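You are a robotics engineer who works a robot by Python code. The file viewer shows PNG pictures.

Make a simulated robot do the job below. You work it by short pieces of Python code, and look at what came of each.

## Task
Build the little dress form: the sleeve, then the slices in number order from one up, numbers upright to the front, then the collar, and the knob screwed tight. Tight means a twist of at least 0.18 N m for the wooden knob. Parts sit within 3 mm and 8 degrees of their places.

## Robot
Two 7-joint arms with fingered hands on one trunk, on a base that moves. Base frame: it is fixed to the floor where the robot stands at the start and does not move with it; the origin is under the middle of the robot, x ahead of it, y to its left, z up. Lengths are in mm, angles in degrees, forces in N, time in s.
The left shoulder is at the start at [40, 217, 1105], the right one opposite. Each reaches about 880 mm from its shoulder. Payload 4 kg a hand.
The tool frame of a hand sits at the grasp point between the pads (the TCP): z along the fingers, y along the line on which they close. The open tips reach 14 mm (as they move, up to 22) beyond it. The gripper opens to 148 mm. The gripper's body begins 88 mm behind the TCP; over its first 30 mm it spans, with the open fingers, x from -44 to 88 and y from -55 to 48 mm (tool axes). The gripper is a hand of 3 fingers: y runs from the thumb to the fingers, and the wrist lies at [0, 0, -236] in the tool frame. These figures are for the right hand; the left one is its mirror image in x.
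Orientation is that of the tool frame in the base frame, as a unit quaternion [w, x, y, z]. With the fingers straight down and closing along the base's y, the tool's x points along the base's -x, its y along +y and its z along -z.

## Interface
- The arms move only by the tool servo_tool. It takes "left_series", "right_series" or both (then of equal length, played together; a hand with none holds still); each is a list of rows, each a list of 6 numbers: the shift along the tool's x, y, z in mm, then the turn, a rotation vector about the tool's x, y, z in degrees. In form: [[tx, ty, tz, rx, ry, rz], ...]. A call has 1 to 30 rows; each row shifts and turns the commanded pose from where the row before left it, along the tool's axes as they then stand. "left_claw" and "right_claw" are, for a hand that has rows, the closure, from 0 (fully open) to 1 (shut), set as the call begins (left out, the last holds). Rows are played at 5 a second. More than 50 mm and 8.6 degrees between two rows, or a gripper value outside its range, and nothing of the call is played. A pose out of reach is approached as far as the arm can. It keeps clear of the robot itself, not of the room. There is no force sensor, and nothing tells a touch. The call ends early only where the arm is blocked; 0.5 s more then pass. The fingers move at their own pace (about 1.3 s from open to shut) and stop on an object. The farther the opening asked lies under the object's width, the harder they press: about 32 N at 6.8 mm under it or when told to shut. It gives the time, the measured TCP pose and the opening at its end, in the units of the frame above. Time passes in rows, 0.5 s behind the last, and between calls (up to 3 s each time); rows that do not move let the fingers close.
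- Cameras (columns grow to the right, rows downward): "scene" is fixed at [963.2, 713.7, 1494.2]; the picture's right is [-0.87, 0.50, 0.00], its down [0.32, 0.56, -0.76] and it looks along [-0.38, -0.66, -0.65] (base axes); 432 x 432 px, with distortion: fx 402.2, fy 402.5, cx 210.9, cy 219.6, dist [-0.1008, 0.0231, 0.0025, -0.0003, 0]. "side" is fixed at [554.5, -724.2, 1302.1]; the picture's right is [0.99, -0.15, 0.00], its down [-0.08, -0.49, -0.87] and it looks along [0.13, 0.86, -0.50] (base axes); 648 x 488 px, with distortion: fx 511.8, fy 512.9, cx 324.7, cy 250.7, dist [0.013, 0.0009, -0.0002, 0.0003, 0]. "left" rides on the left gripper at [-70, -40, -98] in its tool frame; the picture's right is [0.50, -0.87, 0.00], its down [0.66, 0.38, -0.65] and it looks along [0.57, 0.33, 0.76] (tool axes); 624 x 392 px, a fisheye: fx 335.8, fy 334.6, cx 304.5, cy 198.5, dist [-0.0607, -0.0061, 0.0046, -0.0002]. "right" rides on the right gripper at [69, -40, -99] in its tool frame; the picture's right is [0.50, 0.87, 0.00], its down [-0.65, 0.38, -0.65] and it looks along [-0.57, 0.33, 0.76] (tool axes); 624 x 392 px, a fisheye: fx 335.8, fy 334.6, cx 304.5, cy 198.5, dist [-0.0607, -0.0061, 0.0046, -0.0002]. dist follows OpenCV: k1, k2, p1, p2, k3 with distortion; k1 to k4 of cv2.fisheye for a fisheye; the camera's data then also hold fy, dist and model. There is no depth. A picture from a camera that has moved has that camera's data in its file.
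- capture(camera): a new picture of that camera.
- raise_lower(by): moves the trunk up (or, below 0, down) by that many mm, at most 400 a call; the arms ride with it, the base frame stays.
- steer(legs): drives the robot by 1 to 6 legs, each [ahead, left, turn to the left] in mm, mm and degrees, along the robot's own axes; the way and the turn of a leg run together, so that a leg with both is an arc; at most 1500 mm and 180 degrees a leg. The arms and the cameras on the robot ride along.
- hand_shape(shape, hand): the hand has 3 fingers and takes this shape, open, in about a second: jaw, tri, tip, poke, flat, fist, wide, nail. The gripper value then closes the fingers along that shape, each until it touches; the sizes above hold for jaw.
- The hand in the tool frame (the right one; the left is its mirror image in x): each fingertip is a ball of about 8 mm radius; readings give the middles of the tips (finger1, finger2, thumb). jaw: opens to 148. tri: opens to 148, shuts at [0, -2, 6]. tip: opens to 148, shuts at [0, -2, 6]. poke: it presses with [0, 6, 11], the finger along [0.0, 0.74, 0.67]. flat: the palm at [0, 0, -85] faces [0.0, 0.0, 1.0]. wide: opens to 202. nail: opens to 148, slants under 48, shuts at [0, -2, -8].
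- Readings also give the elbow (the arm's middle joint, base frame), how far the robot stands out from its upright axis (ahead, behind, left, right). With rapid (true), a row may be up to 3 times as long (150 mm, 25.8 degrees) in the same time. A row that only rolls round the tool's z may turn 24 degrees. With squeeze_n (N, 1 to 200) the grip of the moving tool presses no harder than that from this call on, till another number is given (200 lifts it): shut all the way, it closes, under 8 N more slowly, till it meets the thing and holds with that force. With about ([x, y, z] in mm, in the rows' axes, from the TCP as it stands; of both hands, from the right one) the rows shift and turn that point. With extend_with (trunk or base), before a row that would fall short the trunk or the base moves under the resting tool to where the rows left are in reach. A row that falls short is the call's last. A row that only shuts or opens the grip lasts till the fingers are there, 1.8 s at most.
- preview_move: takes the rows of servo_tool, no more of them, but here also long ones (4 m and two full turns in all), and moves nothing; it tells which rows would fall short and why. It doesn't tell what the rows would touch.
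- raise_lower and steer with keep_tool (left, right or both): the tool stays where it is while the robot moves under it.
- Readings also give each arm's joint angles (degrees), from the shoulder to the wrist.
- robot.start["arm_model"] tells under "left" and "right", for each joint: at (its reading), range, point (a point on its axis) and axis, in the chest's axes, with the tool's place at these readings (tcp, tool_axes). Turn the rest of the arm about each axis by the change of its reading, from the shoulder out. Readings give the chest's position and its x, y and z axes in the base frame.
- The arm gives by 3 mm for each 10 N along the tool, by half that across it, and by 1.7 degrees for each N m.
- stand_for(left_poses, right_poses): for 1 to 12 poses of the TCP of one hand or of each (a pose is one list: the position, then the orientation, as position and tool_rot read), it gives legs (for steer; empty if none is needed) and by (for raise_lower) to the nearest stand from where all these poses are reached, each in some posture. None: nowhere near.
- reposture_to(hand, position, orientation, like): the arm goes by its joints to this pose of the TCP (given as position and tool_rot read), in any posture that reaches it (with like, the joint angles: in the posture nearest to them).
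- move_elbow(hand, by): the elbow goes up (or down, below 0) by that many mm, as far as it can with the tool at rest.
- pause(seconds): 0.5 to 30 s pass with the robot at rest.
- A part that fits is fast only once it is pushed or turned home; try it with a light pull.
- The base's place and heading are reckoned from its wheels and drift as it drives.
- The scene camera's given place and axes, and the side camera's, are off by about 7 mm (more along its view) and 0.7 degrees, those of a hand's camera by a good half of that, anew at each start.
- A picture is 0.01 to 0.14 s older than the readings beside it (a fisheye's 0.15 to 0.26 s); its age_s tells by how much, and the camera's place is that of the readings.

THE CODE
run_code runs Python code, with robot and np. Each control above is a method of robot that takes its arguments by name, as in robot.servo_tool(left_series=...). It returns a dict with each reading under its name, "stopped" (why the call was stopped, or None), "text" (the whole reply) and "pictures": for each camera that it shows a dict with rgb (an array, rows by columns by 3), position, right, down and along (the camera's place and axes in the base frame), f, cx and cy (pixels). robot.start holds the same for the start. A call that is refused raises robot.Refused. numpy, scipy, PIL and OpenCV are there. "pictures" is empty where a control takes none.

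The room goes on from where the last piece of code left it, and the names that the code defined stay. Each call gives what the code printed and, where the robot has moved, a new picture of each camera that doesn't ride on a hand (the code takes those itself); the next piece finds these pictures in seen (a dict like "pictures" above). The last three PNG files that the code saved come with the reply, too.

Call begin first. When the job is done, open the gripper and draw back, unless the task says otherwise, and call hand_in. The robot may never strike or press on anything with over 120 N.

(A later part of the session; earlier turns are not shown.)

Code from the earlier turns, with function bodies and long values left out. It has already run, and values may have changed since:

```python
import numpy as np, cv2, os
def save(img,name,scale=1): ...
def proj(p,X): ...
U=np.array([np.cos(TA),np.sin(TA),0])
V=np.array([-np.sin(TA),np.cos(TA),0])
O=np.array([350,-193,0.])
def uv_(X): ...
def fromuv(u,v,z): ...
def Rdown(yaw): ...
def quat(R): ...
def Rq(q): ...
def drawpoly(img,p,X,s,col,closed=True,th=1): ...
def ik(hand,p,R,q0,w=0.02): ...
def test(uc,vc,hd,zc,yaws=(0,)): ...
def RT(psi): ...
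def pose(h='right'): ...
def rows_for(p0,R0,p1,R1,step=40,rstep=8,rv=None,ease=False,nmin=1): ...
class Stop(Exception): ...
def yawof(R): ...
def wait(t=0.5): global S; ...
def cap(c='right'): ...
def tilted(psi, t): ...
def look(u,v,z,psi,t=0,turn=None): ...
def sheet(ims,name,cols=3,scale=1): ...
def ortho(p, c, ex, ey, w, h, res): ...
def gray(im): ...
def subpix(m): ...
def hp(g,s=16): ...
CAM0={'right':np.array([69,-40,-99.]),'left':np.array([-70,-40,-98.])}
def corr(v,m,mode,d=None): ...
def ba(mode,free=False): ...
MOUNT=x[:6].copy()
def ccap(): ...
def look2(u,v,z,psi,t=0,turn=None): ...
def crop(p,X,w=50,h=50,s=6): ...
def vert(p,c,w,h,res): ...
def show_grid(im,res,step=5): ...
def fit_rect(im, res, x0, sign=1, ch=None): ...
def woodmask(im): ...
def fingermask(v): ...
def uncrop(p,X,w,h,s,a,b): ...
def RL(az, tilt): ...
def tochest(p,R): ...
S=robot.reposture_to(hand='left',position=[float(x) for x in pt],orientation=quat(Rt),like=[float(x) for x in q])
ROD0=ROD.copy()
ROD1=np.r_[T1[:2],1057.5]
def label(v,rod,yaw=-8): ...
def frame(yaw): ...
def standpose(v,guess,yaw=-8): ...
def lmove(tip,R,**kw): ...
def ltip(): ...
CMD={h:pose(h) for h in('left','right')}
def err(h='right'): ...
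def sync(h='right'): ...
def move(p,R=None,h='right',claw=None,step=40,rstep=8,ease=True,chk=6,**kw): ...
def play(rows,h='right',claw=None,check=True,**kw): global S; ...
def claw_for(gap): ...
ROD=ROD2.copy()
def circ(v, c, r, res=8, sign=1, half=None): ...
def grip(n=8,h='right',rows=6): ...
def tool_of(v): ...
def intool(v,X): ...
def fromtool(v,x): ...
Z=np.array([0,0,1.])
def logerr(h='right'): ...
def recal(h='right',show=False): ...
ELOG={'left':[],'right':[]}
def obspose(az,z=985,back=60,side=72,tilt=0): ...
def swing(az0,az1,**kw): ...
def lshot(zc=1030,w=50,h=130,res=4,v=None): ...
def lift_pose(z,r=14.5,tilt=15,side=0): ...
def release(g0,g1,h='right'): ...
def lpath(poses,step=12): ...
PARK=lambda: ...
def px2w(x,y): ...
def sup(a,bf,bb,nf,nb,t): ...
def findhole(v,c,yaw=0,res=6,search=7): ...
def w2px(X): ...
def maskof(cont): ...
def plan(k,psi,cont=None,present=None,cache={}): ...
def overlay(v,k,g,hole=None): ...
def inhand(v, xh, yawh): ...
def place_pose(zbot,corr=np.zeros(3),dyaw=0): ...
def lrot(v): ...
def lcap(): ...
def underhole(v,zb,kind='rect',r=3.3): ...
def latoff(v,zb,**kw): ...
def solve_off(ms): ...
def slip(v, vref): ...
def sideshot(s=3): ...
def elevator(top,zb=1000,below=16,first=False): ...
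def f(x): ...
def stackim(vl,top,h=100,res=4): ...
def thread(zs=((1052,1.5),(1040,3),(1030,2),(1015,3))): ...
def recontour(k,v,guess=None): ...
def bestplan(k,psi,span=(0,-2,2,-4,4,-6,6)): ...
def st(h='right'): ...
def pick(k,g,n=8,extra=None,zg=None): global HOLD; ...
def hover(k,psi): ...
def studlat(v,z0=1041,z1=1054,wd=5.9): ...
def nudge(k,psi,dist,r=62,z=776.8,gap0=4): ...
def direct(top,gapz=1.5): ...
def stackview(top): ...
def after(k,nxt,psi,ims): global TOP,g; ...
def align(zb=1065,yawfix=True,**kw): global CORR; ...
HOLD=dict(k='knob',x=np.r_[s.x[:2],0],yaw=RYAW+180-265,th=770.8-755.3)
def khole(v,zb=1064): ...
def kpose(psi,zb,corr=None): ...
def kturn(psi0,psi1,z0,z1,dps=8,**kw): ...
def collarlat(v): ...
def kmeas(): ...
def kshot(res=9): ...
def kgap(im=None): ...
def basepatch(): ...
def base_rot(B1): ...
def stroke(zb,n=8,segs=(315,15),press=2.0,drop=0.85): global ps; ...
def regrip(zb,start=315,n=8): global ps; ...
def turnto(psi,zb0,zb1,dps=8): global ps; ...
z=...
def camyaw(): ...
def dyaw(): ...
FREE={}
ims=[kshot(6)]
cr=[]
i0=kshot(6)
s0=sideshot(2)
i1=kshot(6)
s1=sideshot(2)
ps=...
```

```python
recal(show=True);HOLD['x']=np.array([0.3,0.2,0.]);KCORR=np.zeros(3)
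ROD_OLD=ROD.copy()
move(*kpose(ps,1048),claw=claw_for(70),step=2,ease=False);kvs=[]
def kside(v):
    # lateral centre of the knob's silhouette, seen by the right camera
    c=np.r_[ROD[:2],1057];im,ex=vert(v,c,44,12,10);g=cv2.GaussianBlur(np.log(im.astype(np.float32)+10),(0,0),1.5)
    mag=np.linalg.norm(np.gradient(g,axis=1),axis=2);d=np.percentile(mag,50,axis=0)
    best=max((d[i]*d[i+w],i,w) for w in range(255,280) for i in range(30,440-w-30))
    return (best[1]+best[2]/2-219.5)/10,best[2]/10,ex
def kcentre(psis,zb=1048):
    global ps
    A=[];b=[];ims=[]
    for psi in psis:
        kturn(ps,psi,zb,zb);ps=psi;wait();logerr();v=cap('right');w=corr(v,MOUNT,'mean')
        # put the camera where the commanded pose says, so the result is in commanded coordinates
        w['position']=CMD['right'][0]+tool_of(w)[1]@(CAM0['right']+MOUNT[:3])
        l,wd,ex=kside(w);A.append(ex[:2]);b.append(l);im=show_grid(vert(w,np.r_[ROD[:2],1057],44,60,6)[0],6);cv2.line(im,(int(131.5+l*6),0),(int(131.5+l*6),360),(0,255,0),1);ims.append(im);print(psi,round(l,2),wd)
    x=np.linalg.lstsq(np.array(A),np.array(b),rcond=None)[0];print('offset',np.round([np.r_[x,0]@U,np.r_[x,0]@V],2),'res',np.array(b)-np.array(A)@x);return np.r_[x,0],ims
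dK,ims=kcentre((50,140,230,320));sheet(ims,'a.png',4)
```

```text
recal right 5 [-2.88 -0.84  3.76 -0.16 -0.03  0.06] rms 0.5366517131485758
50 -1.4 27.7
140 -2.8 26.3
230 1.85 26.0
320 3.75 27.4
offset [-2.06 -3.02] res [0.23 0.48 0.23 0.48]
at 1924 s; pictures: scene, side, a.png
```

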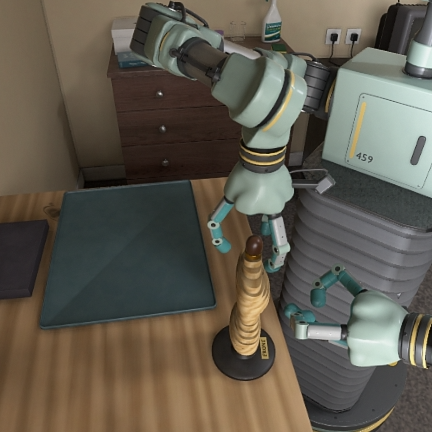

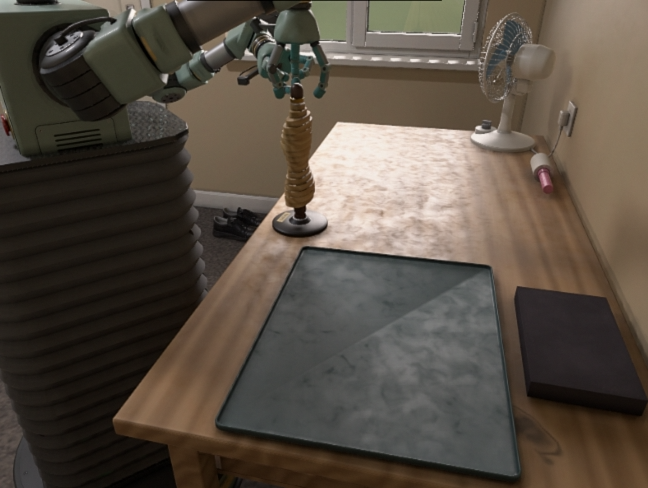

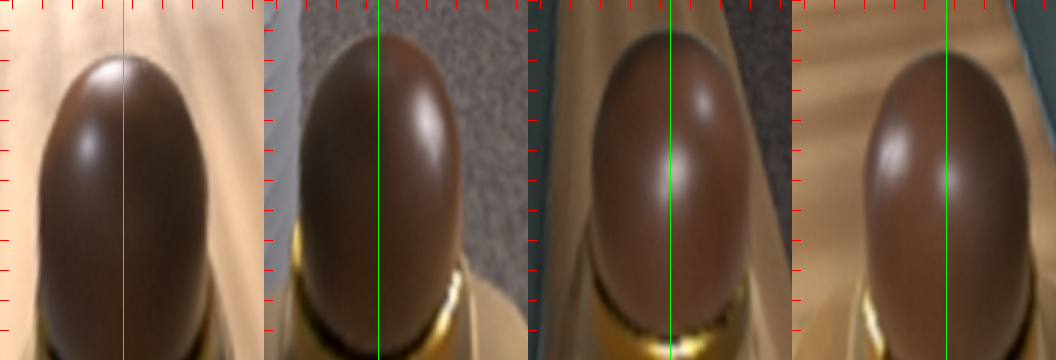

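```python
ROD=ROD+dK;recal();ZK=1046.3
move(*kpose(320,ZK),claw=claw_for(40),step=2,ease=False);wait();B0=basepatch();st();ims=[kshot(6)]
grip(12);ims.append(kshot(6));ELOG['right']=[];cr=[]
def tstep(psi,z,dps=4):
    global ps
    kturn(ps,psi,z,z,dps=dps);ps=psi;d_,v=dyaw();b=base_rot(basepatch());p_,R_=tool_of(v);e=p_-CMD['right'][0]
    cr.append(cv2.resize(v['rgb'][110:240,245:375],None,fx=2,fy=2,interpolation=cv2.INTER_CUBIC))
    print(psi,'twist %.2f'%d_,S['right_finger_gap'],S['right_fingertips'],'err',np.round([e@U,e@V,e[2]],1),'base',b);return b
for psi in range(290,100,-30):
    b=tstep(psi,ZK-1)
    if np.hypot(*b[:2])>0.7:break
ims.append(kshot(6));sheet(ims,'b.png',3);sheet([cv2.convertScaleAbs(c,alpha=1.5) for c in cr],'a.png',7,0.8)
```

```text
right t 1925.4 uvz [101. 634.] 1061.2 yaw -40.0 err [-0.4  1.2 -0.6] gap 40.1 q [ 118   27 -101  104  -98  104 -144] elbow z 1304
grip 23.4 [[16.9, 8.9, 5.1], [-15.8, 10.3, 4.7], [-0.3, -18.3, 6.1]]
290 twist 0.29 23.4 [[16.9, 8.9, 5.1], [-16.7, 8.7, 5.3], [-0.3, -18.3, 6.1]] err [0.5 1.4 0.5] base [-0.    0.01  1.  ]
260 twist 0.25 22.7 [[16.9, 8.9, 5.1], [-16.7, 8.7, 5.3], [-0.3, -18.3, 6.1]] err [-0.   1.   0.1] base [-0.    0.01  1.  ]
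230 twist 0.28 22.7 [[17.4, 8.0, 4.6], [-15.7, 7.8, 4.2], [-0.7, -17.2, 6.9]] err [-0.8  0.1  0.9] base [-0.01  0.01  1.  ]
200 twist 0.51 22.6 [[17.4, 8.0, 4.6], [-14.7, 9.9, 5.3], [0.1, -17.0, 4.8]] err [-0.9  1.3  0.5] base [-0.02  0.02  1.  ]
170 twist 0.58 22.1 [[18.9, 8.3, 5.4], [-15.3, 10.0, 5.7], [0.1, -17.0, 4.8]] err [1.1 1.4 0.4] base [-0.41  0.19  0.94]
140 twist 0.67 22.4 [[16.5, 10.3, 4.9], [-15.2, 9.3, 5.4], [-0.9, -18.4, 5.8]] err [-0.2 -1.4  0.1] base [-0.54  0.11  0.94]
110 twist 0.39 23.0 [[17.3, 9.2, 5.1], [-14.9, 10.9, 5.8], [-0.9, -18.4, 5.8]] err [1.  0.2 0.4] base [-0.63  0.07  0.93]
at 1947 s; pictures: scene, side, b.png, a.png
```

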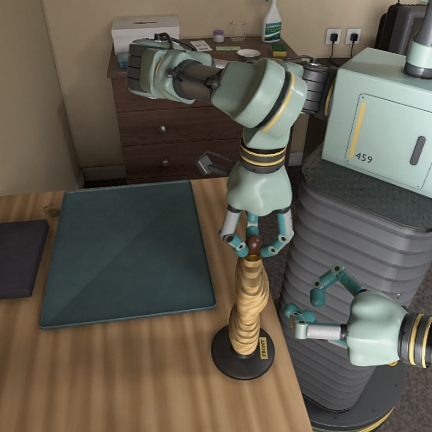

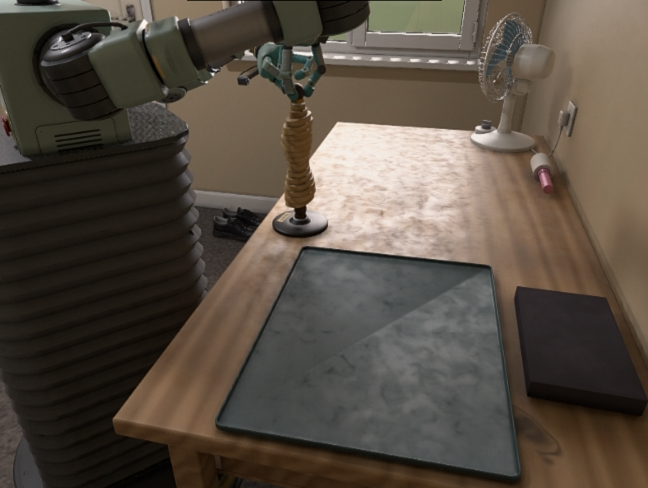

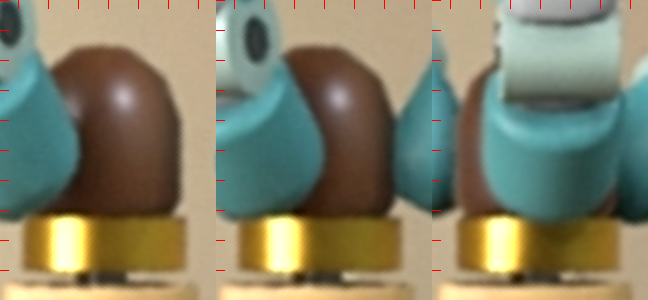

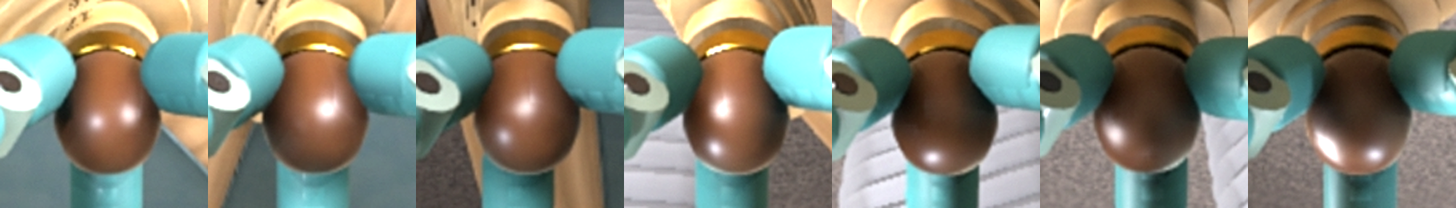

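```python
d0=dyaw()[0];release(22,60);wait(1);d1=dyaw()[0];print('spring-back',d0,d1,base_rot(basepatch()))
ELOG['right']=[];logerr()
def unwrap(v,res=3):
    # unrolled side of the knob: columns = azimuth in table frame, rows = height
    az=np.radians(np.arange(0,360,1.));h=np.arange(27,2,-.2);r=np.where(h<11,13.3,13.3*np.sqrt(np.clip(1-((h-11)/17.2)**2,0.01,1)))
    N=np.cos(az)[None,:,None]*U+np.sin(az)[None,:,None]*V;X=np.r_[ROD[:2],1047]+N*r[:,None,None]+Z*h[:,None,None]
    q=proj(v,X.reshape(-1,3)).reshape(len(h),360,2).astype(np.float32);im=cv2.remap(v['rgb'],q[...,0],q[...,1],cv2.INTER_CUBIC)
    g=np.log(im[...,0].astype(np.float32)-0.8*im[...,2].astype(np.float32).clip(0,255)*1+25).clip(0,9);g=np.nan_to_num(g);g=cv2.GaussianBlur(g,(0,0),1.5)-cv2.GaussianBlur(g,(0,0),12)
    return im,np.clip(128+g*900,0,255).astype(np.uint8)
ims=[];kz=[]
for psi in (140,230,320):
    kturn(ps,psi,ZK-14,ZK-14) if psi!=140 else (move(*kpose(ps,ZK-14),claw=claw_for(80),step=3),kturn(ps,psi,ZK-14,ZK-14));ps=psi;wait();logerr();v=ccap();kz.append(v)
    c=crop(v,np.r_[ROD[:2],1060],55,55,4).astype(np.float32);g=c[...,0]-c[...,2]*.9;g=cv2.GaussianBlur(g,(0,0),3)-cv2.GaussianBlur(g,(0,0),20)
    ims.append(np.vstack([np.clip(c*1.5,0,255).astype(np.uint8),np.repeat(np.clip(128+g*18,0,255).astype(np.uint8)[...,None],3,2)]))
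sheet(ims,'a.png',3)
```

```text
spring-back 0.38669003500967847 0.2045223187483316 [-0.62  0.07  0.93]
at 1963 s; pictures: scene, side, a.png
```

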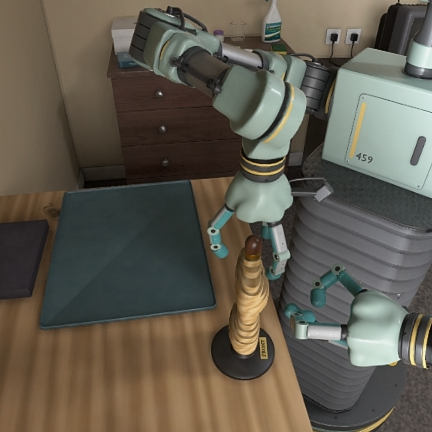

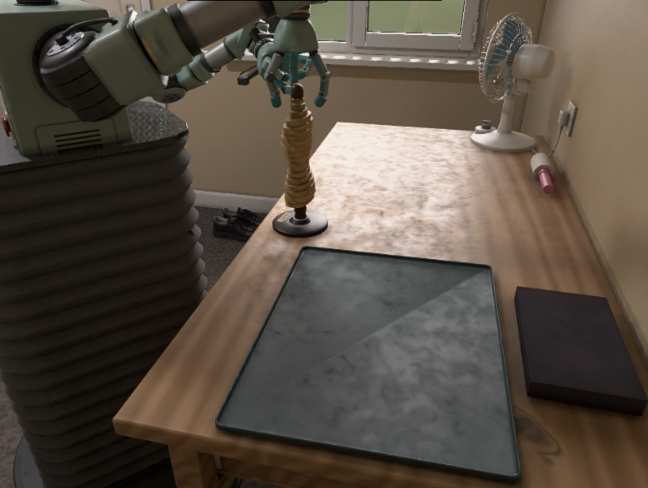

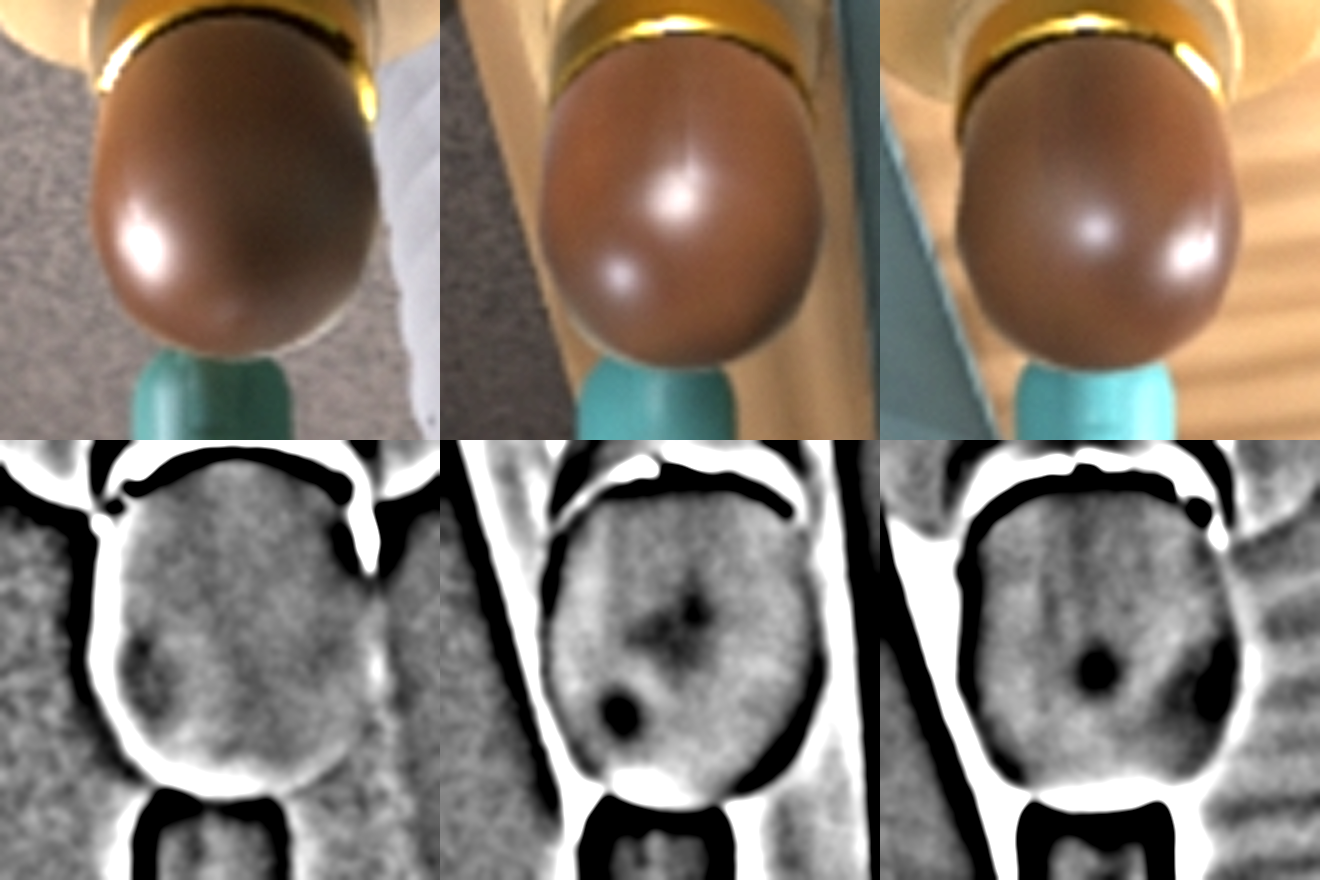

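```python
recal(show=True);move(*kpose(ps,1048),claw=claw_for(70),step=3)
dK,_=kcentre((230,140,50,140,230,320));ROD=ROD+dK;recal()
move(*kpose(320,ZK),claw=claw_for(40),step=2,ease=False);kturn(320,305,ZK,ZK,dps=4);ps=305;wait();B0=basepatch();st();print('free twist',dyaw()[0]);ims=[kshot(6)]
grip(10);grip(24,rows=3);ims.append(kshot(6));ELOG['right']=[];cr=[];print('gripped twist',dyaw()[0],base_rot(basepatch()))
for psi in range(293,180,-12):
    b=tstep(psi,ZK-1,dps=3)
    if np.hypot(*b[:2])>1.2:break
ims.append(kshot(6));sheet(ims,'b.png',3);sheet([cv2.convertScaleAbs(c,alpha=1.5) for c in cr],'a.png',5,0.8)
```

```text
recal right 4 [-0.45 -0.07 -0.7   0.01 -0.07  0.19] rms 0.5461737167048585
230 -1.1 26.5
140 -1.7 26.9
50 1.4 27.3
140 -1.9 26.7
230 -0.75 26.2
320 1.1 26.5
offset [ 0.84 -1.71] res [-0.02 -0.13  0.32 -0.34  0.34 -0.47]
right t 1992.2 uvz [101. 632.] 1062.8 yaw -54.8 err [-0.4  0.4  1. ] gap 40.4 q [ 119   27 -101  103  -98  105 -130] elbow z 1303
free twist 0.22973472097780245
grip 23.6 [[18.0, 9.7, 4.8], [-15.2, 9.1, 6.8], [0.1, -19.3, 4.9]]
grip 22.9 [[16.3, 9.2, 4.9], [-15.2, 9.1, 6.8], [0.3, -17.9, 4.7]]
gripped twist 0.22834137781691766 [0.01 0.   1.  ]
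293 twist 0.27 23.5 [[17.7, 6.7, 5.3], [-12.2, 10.7, 5.0], [0.3, -17.9, 4.7]] err [ 0.3 -0.7  1.4] base [ 0.01 -0.    1.  ]
281 twist 0.86 23.3 [[16.8, 5.9, 5.2], [-13.2, 11.8, 5.5], [0.3, -17.9, 4.7]] err [0.7 1.5 1.1] base [0. 0. 1.]
269 twist 0.94 22.9 [[13.0, 8.8, 4.4], [-14.9, 10.6, 6.5], [0.6, -19.2, 5.2]] err [ 1.  -0.8  1.3] base [0.13 0.99 0.76]
257 twist 1.23 22.9 [[13.9, 7.9, 3.5], [-14.9, 10.6, 6.5], [0.6, -19.2, 5.2]] err [ 1.9 -1.4  0.6] base [0.25 1.02 0.7 ]
245 twist 0.87 24.0 [[12.8, 8.2, 4.1], [-15.5, 8.9, 6.1], [0.6, -19.2, 5.2]] err [-0.6  0.1  1.3] base [3.08 4.35 0.39]
at 2006 s; pictures: scene, side, b.png, a.png
```

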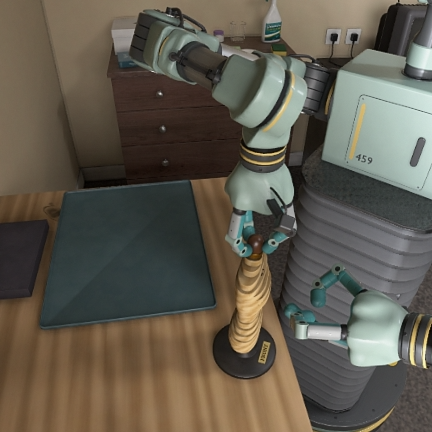

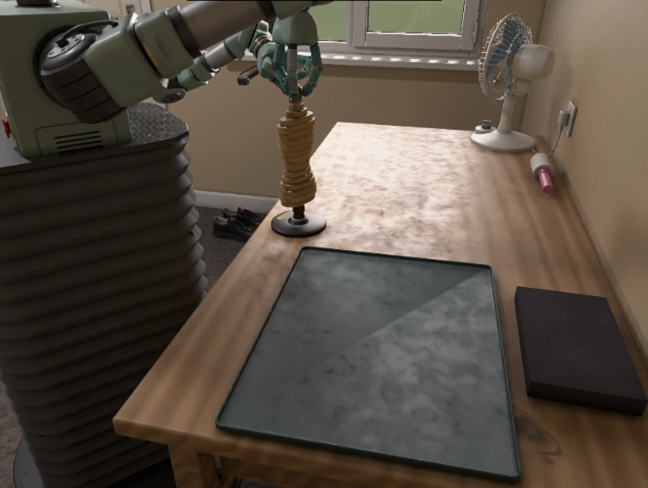

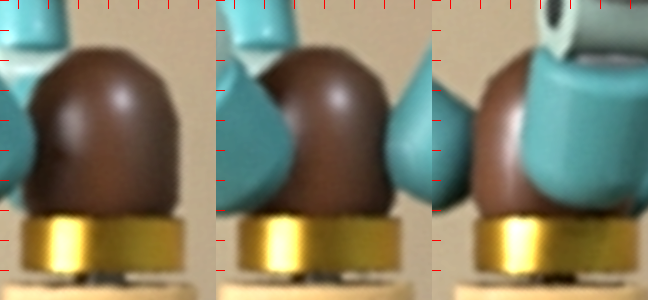

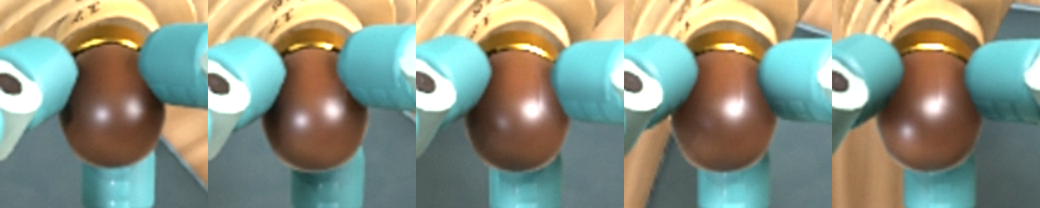

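```python
d0=dyaw()[0]
play([[0]*6]*3,claw=1.0,squeeze_n=8);release(23,60);wait(1);d1=dyaw()[0];print('spring-back',d0,d1,'-> %.2f N m'%((d0-d1)/1.7))
ELOG['right']=[];logerr();p0,R0=CMD['right'];move(np.r_[p0[:2],1110],R0,step=8);logerr();recal()
lmove(*obspose(-35,z=960,back=110,side=70,tilt=10));
move(np.r_[ROD[:2],1110]-U*20-V*130,RT(90));logerr();move(np.r_[ROD[:2],960]-U*40-V*150,RT(75),step=20);logerr();recal();wait();st();v=ccap()
save(v['rgb'],'right.png',1.3);save(ortho(v,[ROD[0],ROD[1],762.5],-V,-U,200,200,3),'a.png')
```

```text
spring-back 0.7811042810622553 0.3109402106179573 -> 0.28 N m
right t 2024.1 uvz [ 62. 482.] 956.6 yaw 74.8 err [-0.2 -0.2 -1.6] gap 59.2 q [  96   45  -86  142 -118  112  121] elbow z 1180
at 2024 s; pictures: scene, side, right.png, a.png
```

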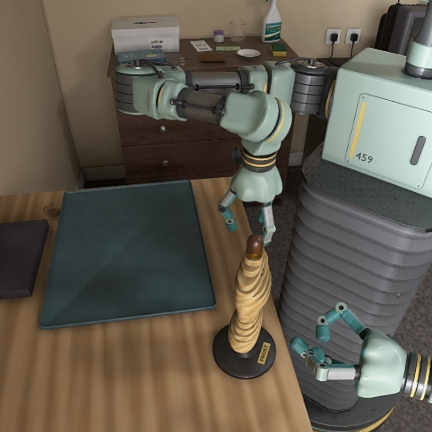

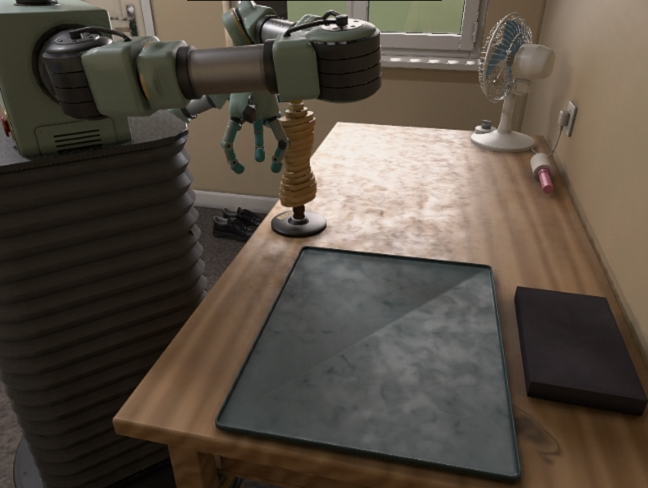

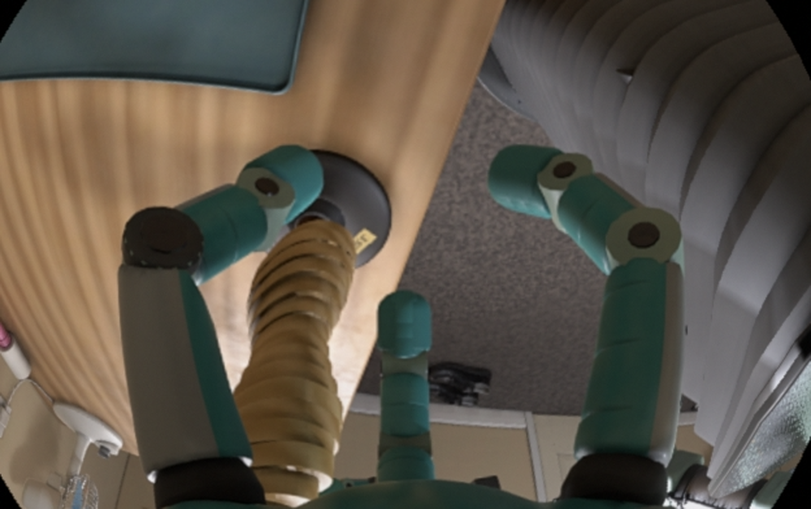

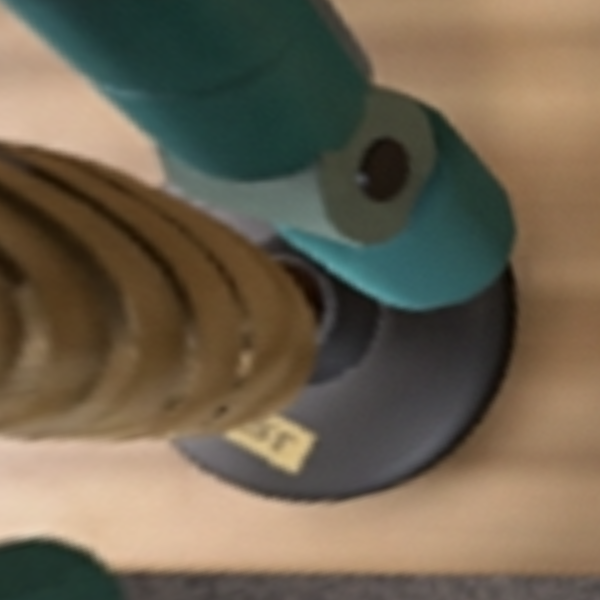

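```python
move(np.r_[ROD[:2],1115]-U*20-V*140,RT(100),step=20,claw=claw_for(100));logerr();ROD=ROD-U*1.5-V*6;ps=150
move(np.r_[ROD[:2],1115],RT(150));logerr();recal();move(*kpose(150,1050),step=8)
dK,ims=kcentre((150,240,320,240),zb=1050);ROD=ROD+dK;recal()
print('stand uv',np.round([(ROD-O)@U,(ROD-O)@V],1),'from first',np.linalg.norm((ROD-ROD0)[:2]),'from shifted',np.linalg.norm((ROD-ROD1)[:2]))
kturn(ps,300,1050,1050);ps=300;wait();v=ccap()
sheet([ortho(v,np.r_[ROD[:2],z],-V,-U,160,160,3) for z in (762.5,998.3)],'a.png',2);print(label(v,ROD,-25))
```

```text
150 5.55 26.0
240 1.9 27.7
320 -5.0 27.3
240 1.0 27.5
offset [-1.66  5.4 ] res [ 0.1   0.44  0.1  -0.46]
stand uv [ 98.6 631.2] from first 49.285208238562355 from shifted 36.129085675468225
(array([658.97, 361.  , 762.5 ]), np.float64(-0.06374851205817907), array([49.43, 15.54]), np.float64(0.016664076174893516))
at 2047 s; pictures: scene, side, a.png
```

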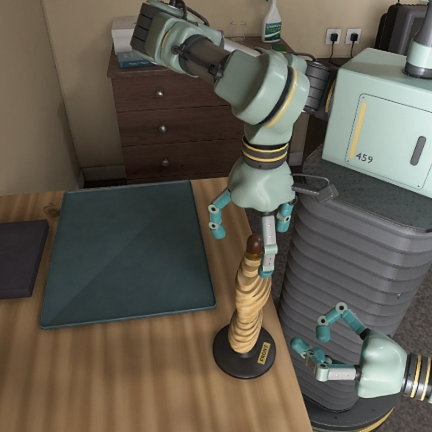

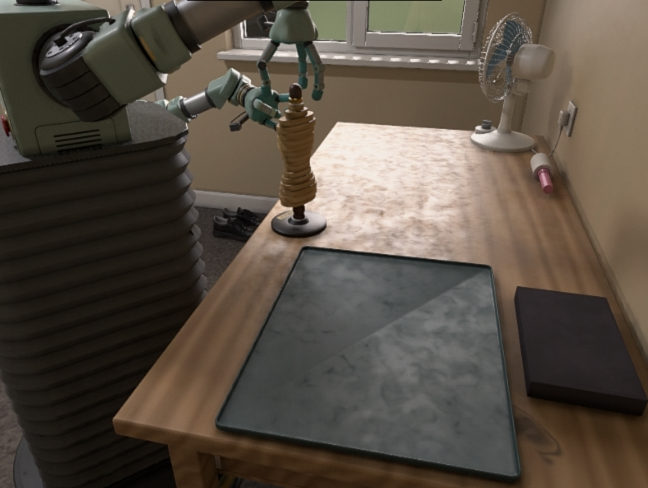

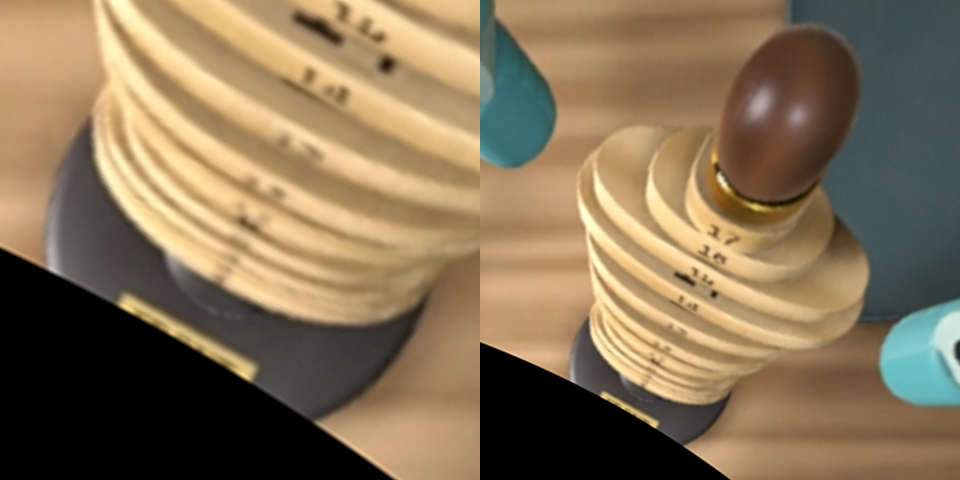

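```python
HOLD=dict(k='form',x=np.array([0.5,-9.9,0.]),yaw=-90,th=0.)
def fpose(psi,z,shift=np.zeros(3)):
    R=RT(psi);return np.r_[ROD[:2],z]+shift-R@HOLD['x'],R
move(*fpose(242,1060),claw=claw_for(76),step=5);logerr();move(*fpose(242,1015),step=5);logerr();recal();move(*fpose(242,1001),step=2,ease=False);wait();st();print(S['right_fingertips'])
va=ccap();grip(8);grip(18,rows=3);vb=ccap();s0=sideshot(2.5)
sheet([va['rgb'],vb['rgb']],'a.png',2)
```

```text
right t 2055.4 uvz [108. 627.] 1001.2 yaw -118.2 err [0.8 1.1 0.2] gap 75.9 q [ 110   29 -101  108 -105  101  -62] elbow z 1260
[[39.7, 23.3, 5.9], [-39.7, 23.5, 5.5], [-0.3, -45.7, 6.4]]
grip 54.8 [[28.4, 17.2, 5.3], [-28.0, 17.4, 5.3], [-0.3, -36.5, 6.1]]
grip 53.6 [[26.0, 16.0, 4.5], [-25.8, 15.8, 5.5], [-0.3, -36.5, 6.1]]
at 2060 s; pictures: scene, side, a.png
```

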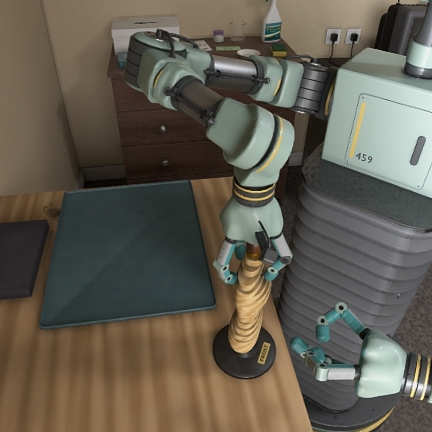

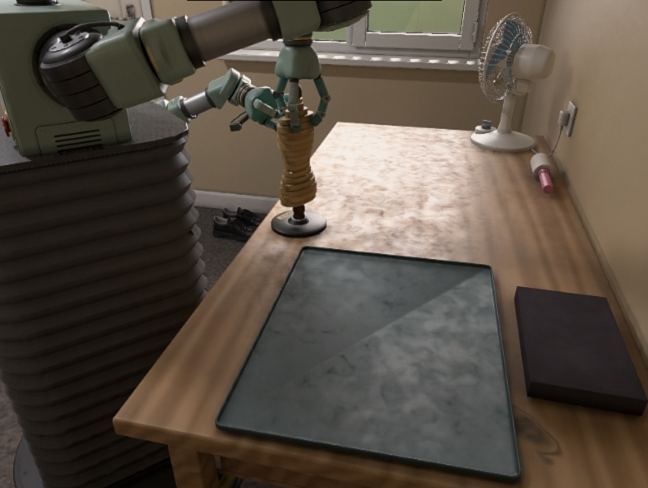

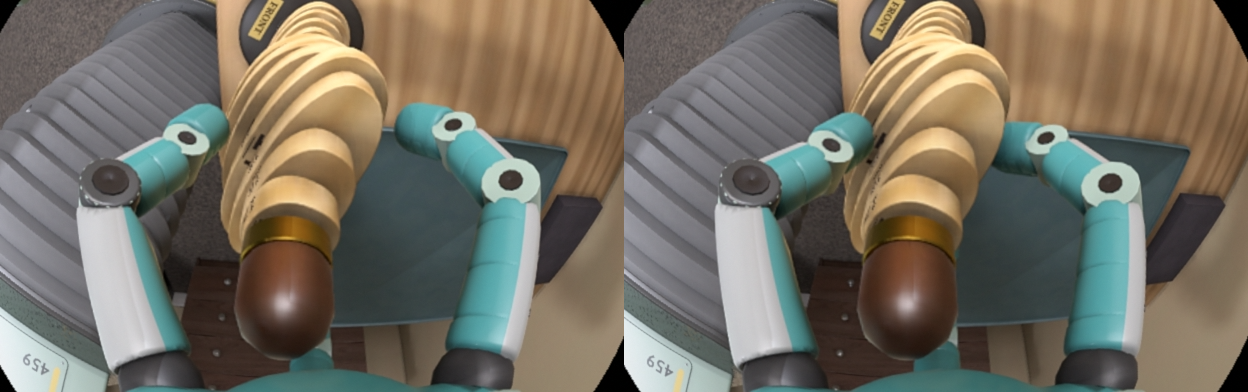

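```python
def lab(v,yaw):
    c,y,wh,e=label(v,ROD,yaw);f1,f2_=frame(y);r=c+f1*41.9+f2_*0.4
    print('  label yaw %.1f'%y,wh,'base uv',np.round([(r-O)@U,(r-O)@V],1),'first %.1f shifted %.1f'%(np.linalg.norm((r-ROD0)[:2]),np.linalg.norm((r-ROD1)[:2])));return r,y
lab(vb,-28);SH=U*9+V*1.5
for i,psi in enumerate((250,258,266)):
    move(*fpose(psi,1002,SH*(i+1)/3),step=1,rstep=1.5,ease=False);wait();v=ccap();print(psi,np.round(err()[0],1),S['right_finger_gap'],S['right_fingertips']);r_,y_=lab(v,psi-270)
sheet([s0,sideshot(2.5)],'a.png',2);save(v['rgb'],'right.png')
```

```text
label yaw -29.1 [48.28 14.4 ] base uv [ 97.5 630.6] first 50.6 shifted 35.0
250 [-0.2 -0.7 -1.2] 50.9 [[22.7, 15.1, 4.6], [-25.4, 12.2, 5.5], [0.9, -36.4, 6.5]]
  label yaw -34.7 [62.67 19.62] base uv [120.8 601.6] first 63.8 shifted 41.1
258 [-0.8 -0.5 -0.4] 50.4 [[23.3, 15.3, 5.0], [-24.3, 12.1, 5.1], [-0.1, -37.7, 6.1]]
  label yaw -0.5 [50.81 15.32] base uv [117.7 620.6] first 46.7 shifted 43.0
266 [-1.6  0.6 -0.9] 50.9 [[23.2, 15.2, 3.3], [-24.0, 11.3, 4.3], [-0.4, -37.5, 6.3]]
  label yaw 0.1 [55.24 19.3 ] base uv [ 77.9 619.7] first 72.6 shifted 19.4
at 2067 s; pictures: scene, side, a.png, right.png
```

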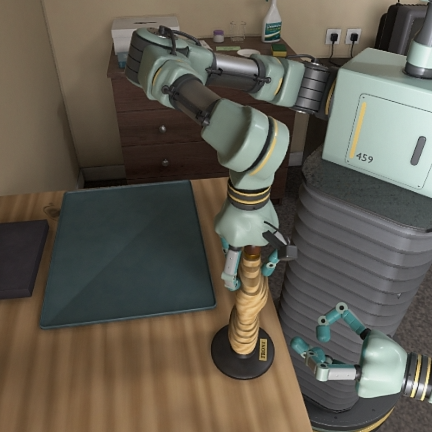

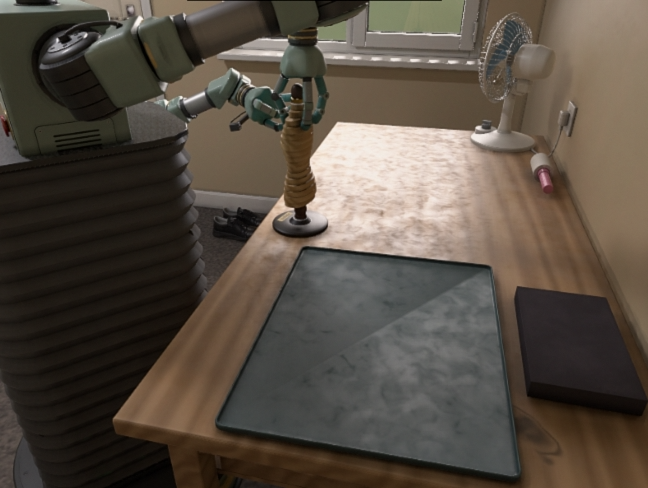

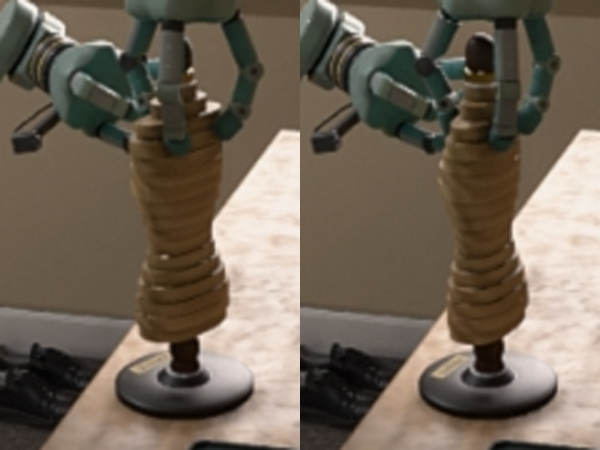

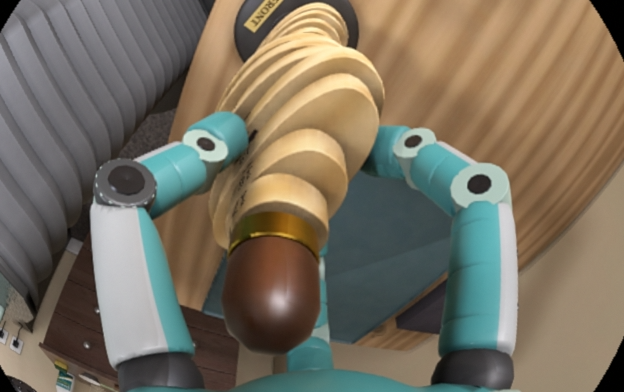

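```python
move(*fpose(263,1001.5,SH),step=1,rstep=1.5,ease=False)
play([[0]*6]*3,claw=1.0,squeeze_n=6);release(54,76);wait(1.5);print(S['right_fingertips'])
p0,R0=CMD['right'];move(p0+Z*20,R0,step=4);ELOG['right']=[];logerr();move(np.r_[p0[:2],1065],R0,step=8);logerr();recal()
ROD=ROD+U*5+V*1.5;HOLD=dict(k='knob',x=np.array([0.3,0.2,0.]),yaw=0,th=15.5);ps=263;move(*kpose(263,1050),step=4)
dK,ims=kcentre((240,150,240,320),zb=1050);ROD=ROD+dK
print('stand uv',np.round([(ROD-O)@U,(ROD-O)@V],1),'from first',np.linalg.norm((ROD-ROD0)[:2]),'from shifted',np.linalg.norm((ROD-ROD1)[:2]))
kturn(ps,240,1050,1050);ps=240;wait();v=ccap();i1=ortho(v,np.r_[ROD[:2],762.5],-V,-U,160,160,3)
move(np.r_[ROD[:2],1125],RT(240),step=12);move(fromuv(300,400,1100),RT(200));st()
save(i1,'a.png')
```

```text
[[39.7, 23.4, 5.6], [-40.0, 22.9, 6.0], [0.0, -46.2, 5.9]]
240 0.9 27.3
150 0.15 26.0
240 1.05 27.6
320 0.55 26.8
offset [-0.99 -0.15] res [-0.1   0.26  0.05  0.26]
stand uv [102.6 632.6] from first 45.406542054436045 from shifted 39.469058786449146
right t 2102.8 uvz [302. 401.] 1097.5 yaw -159.6 err [ 1.6  1.2 -2.5] gap 75.6 q [ 136   63 -117  100 -112  125  -75] elbow z 1275
at 2103 s; pictures: scene, side, a.png
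```

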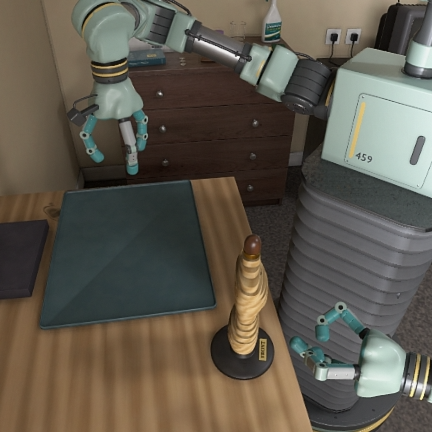

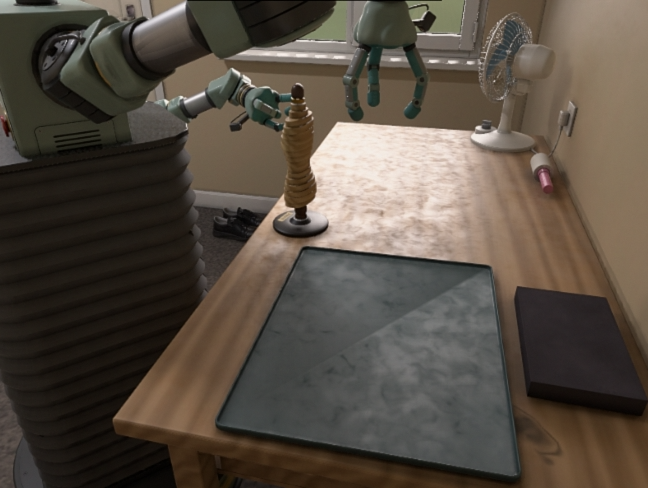

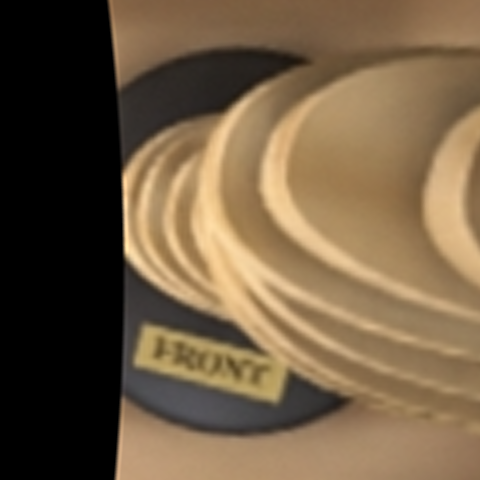

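```python
RYAW=-14.;sync('left');ims=[]
for z,zc in ((1060,1025),(965,930),(870,825)):
    lmove(*obspose(-24,z=z,back=85,side=10,tilt=5),step=20);wait();vl=lcap()
    ims.append(show_grid(vert(vl,np.r_[ROD[:2],zc],120,125,4)[0],4,10))
sheet(ims,'a.png',3)
lmove(*obspose(-24,z=1075,back=85,side=5,tilt=0),step=20);wait();save(show_grid(vert(lcap(),np.r_[ROD[:2],1040],70,80,7)[0],7,5),'b.png')
```

```text
at 2115 s; pictures: scene, side, a.png, b.png
```

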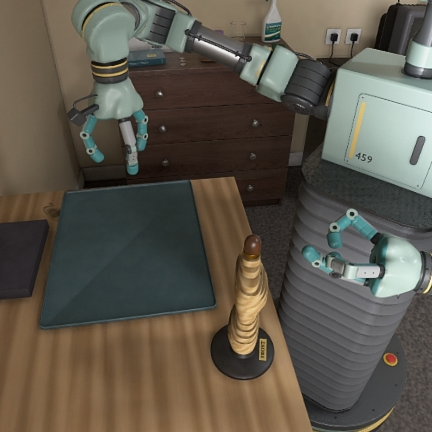

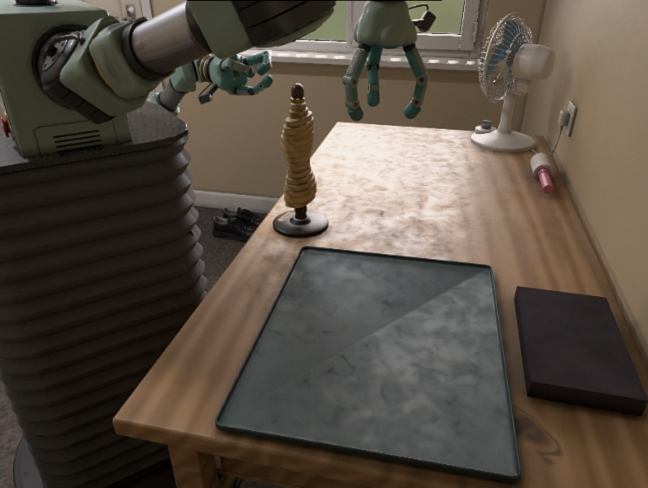

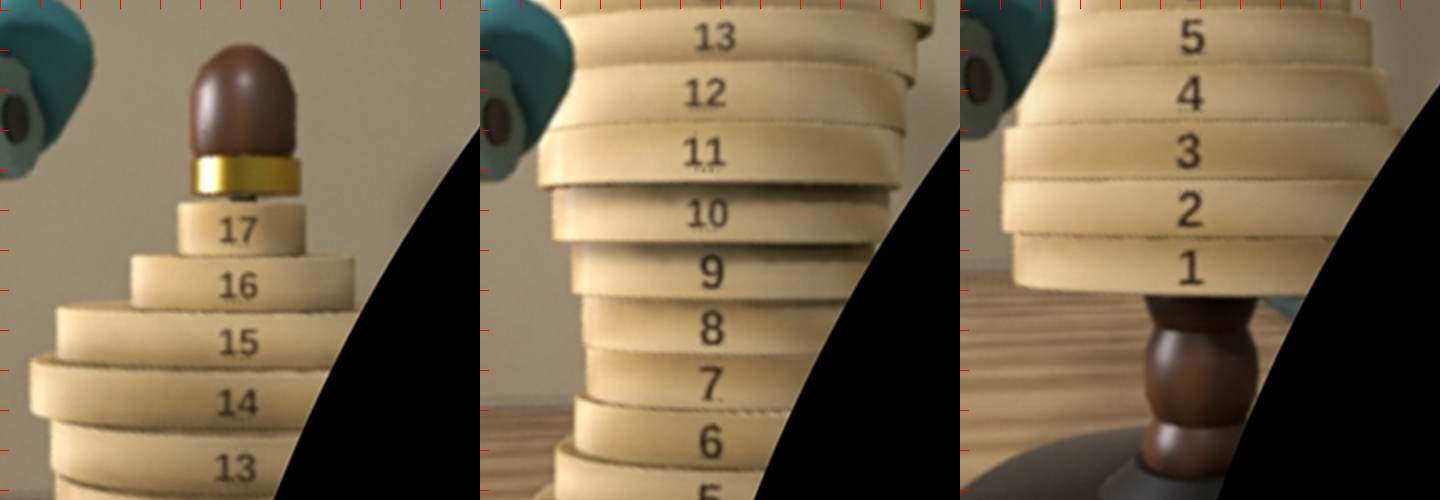

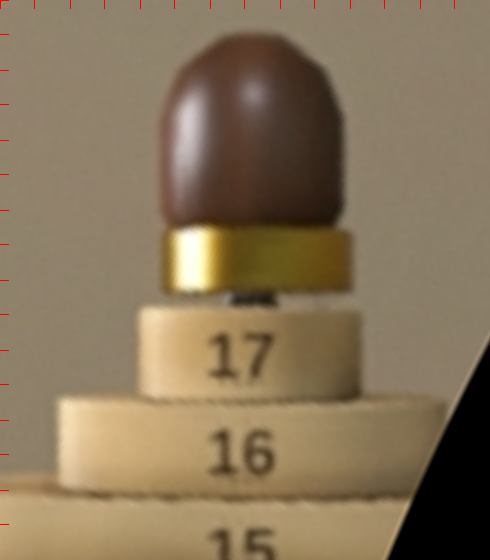

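```python
lmove(fromuv(-40,860,1060),RL(-40,10),step=20)
S=robot.hand_shape(shape='jaw',hand='left');play([[0]*6]*3,'left',claw=0)
move(fromuv(260,300,1060),RT(180),claw=0);wait(3);st();st('left')
save(cv2.resize(cap('side')['rgb'][60:260,220:380],None,fx=4,fy=4,interpolation=cv2.INTER_CUBIC),'a.png')
```

```text
right t 2125.2 uvz [261. 299.] 1057.2 yaw -179.6 err [ 0.9 -0.5 -2.8] gap 146.6 q [ 144   82 -120  117 -125  138  -61] elbow z 1199
left t 2125.2 uvz [-46. 864.] 1058.1  err [-1.3  0.3 -0.2] gap 146.5 q [ 47  47 -27  92 153 -84 -34] elbow z 989
at 2125 s; pictures: scene, side, a.png
```

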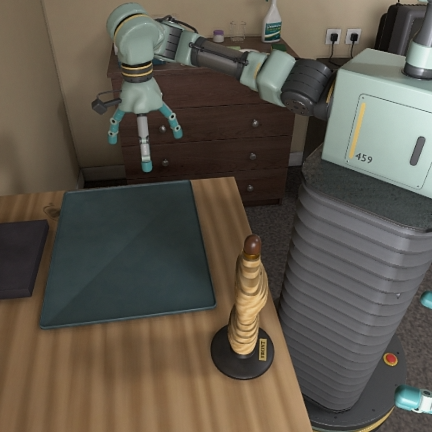

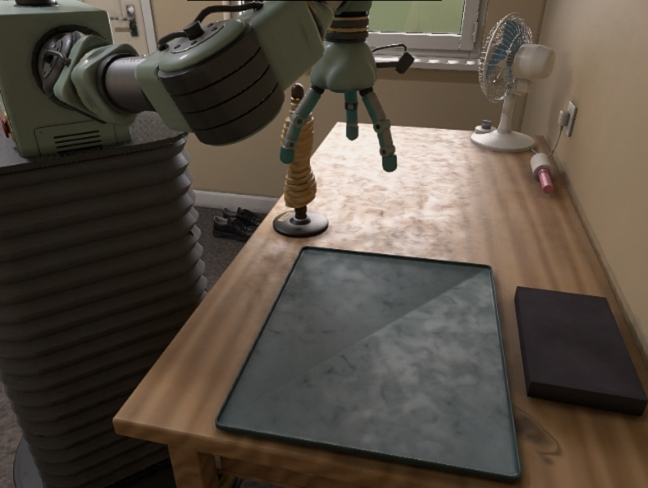

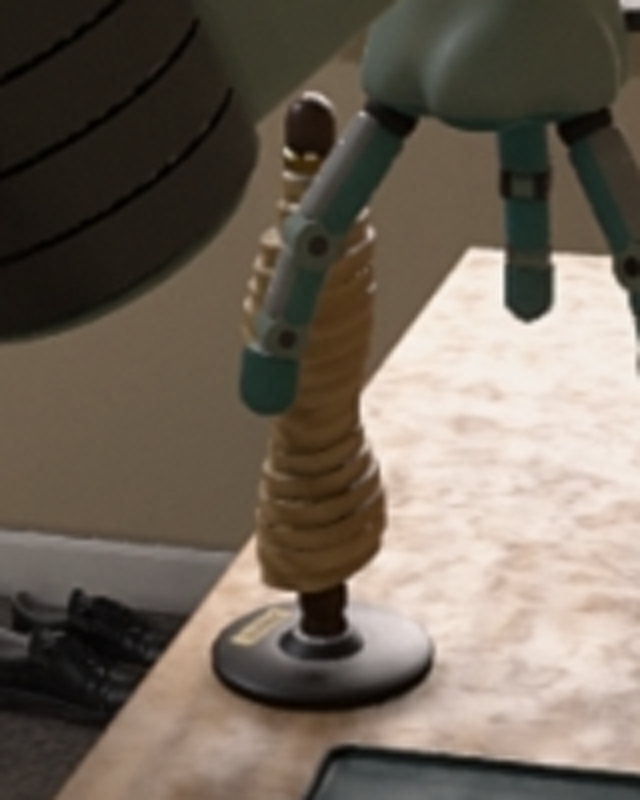

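Request:
hand_in()

```text
Handed in.
```

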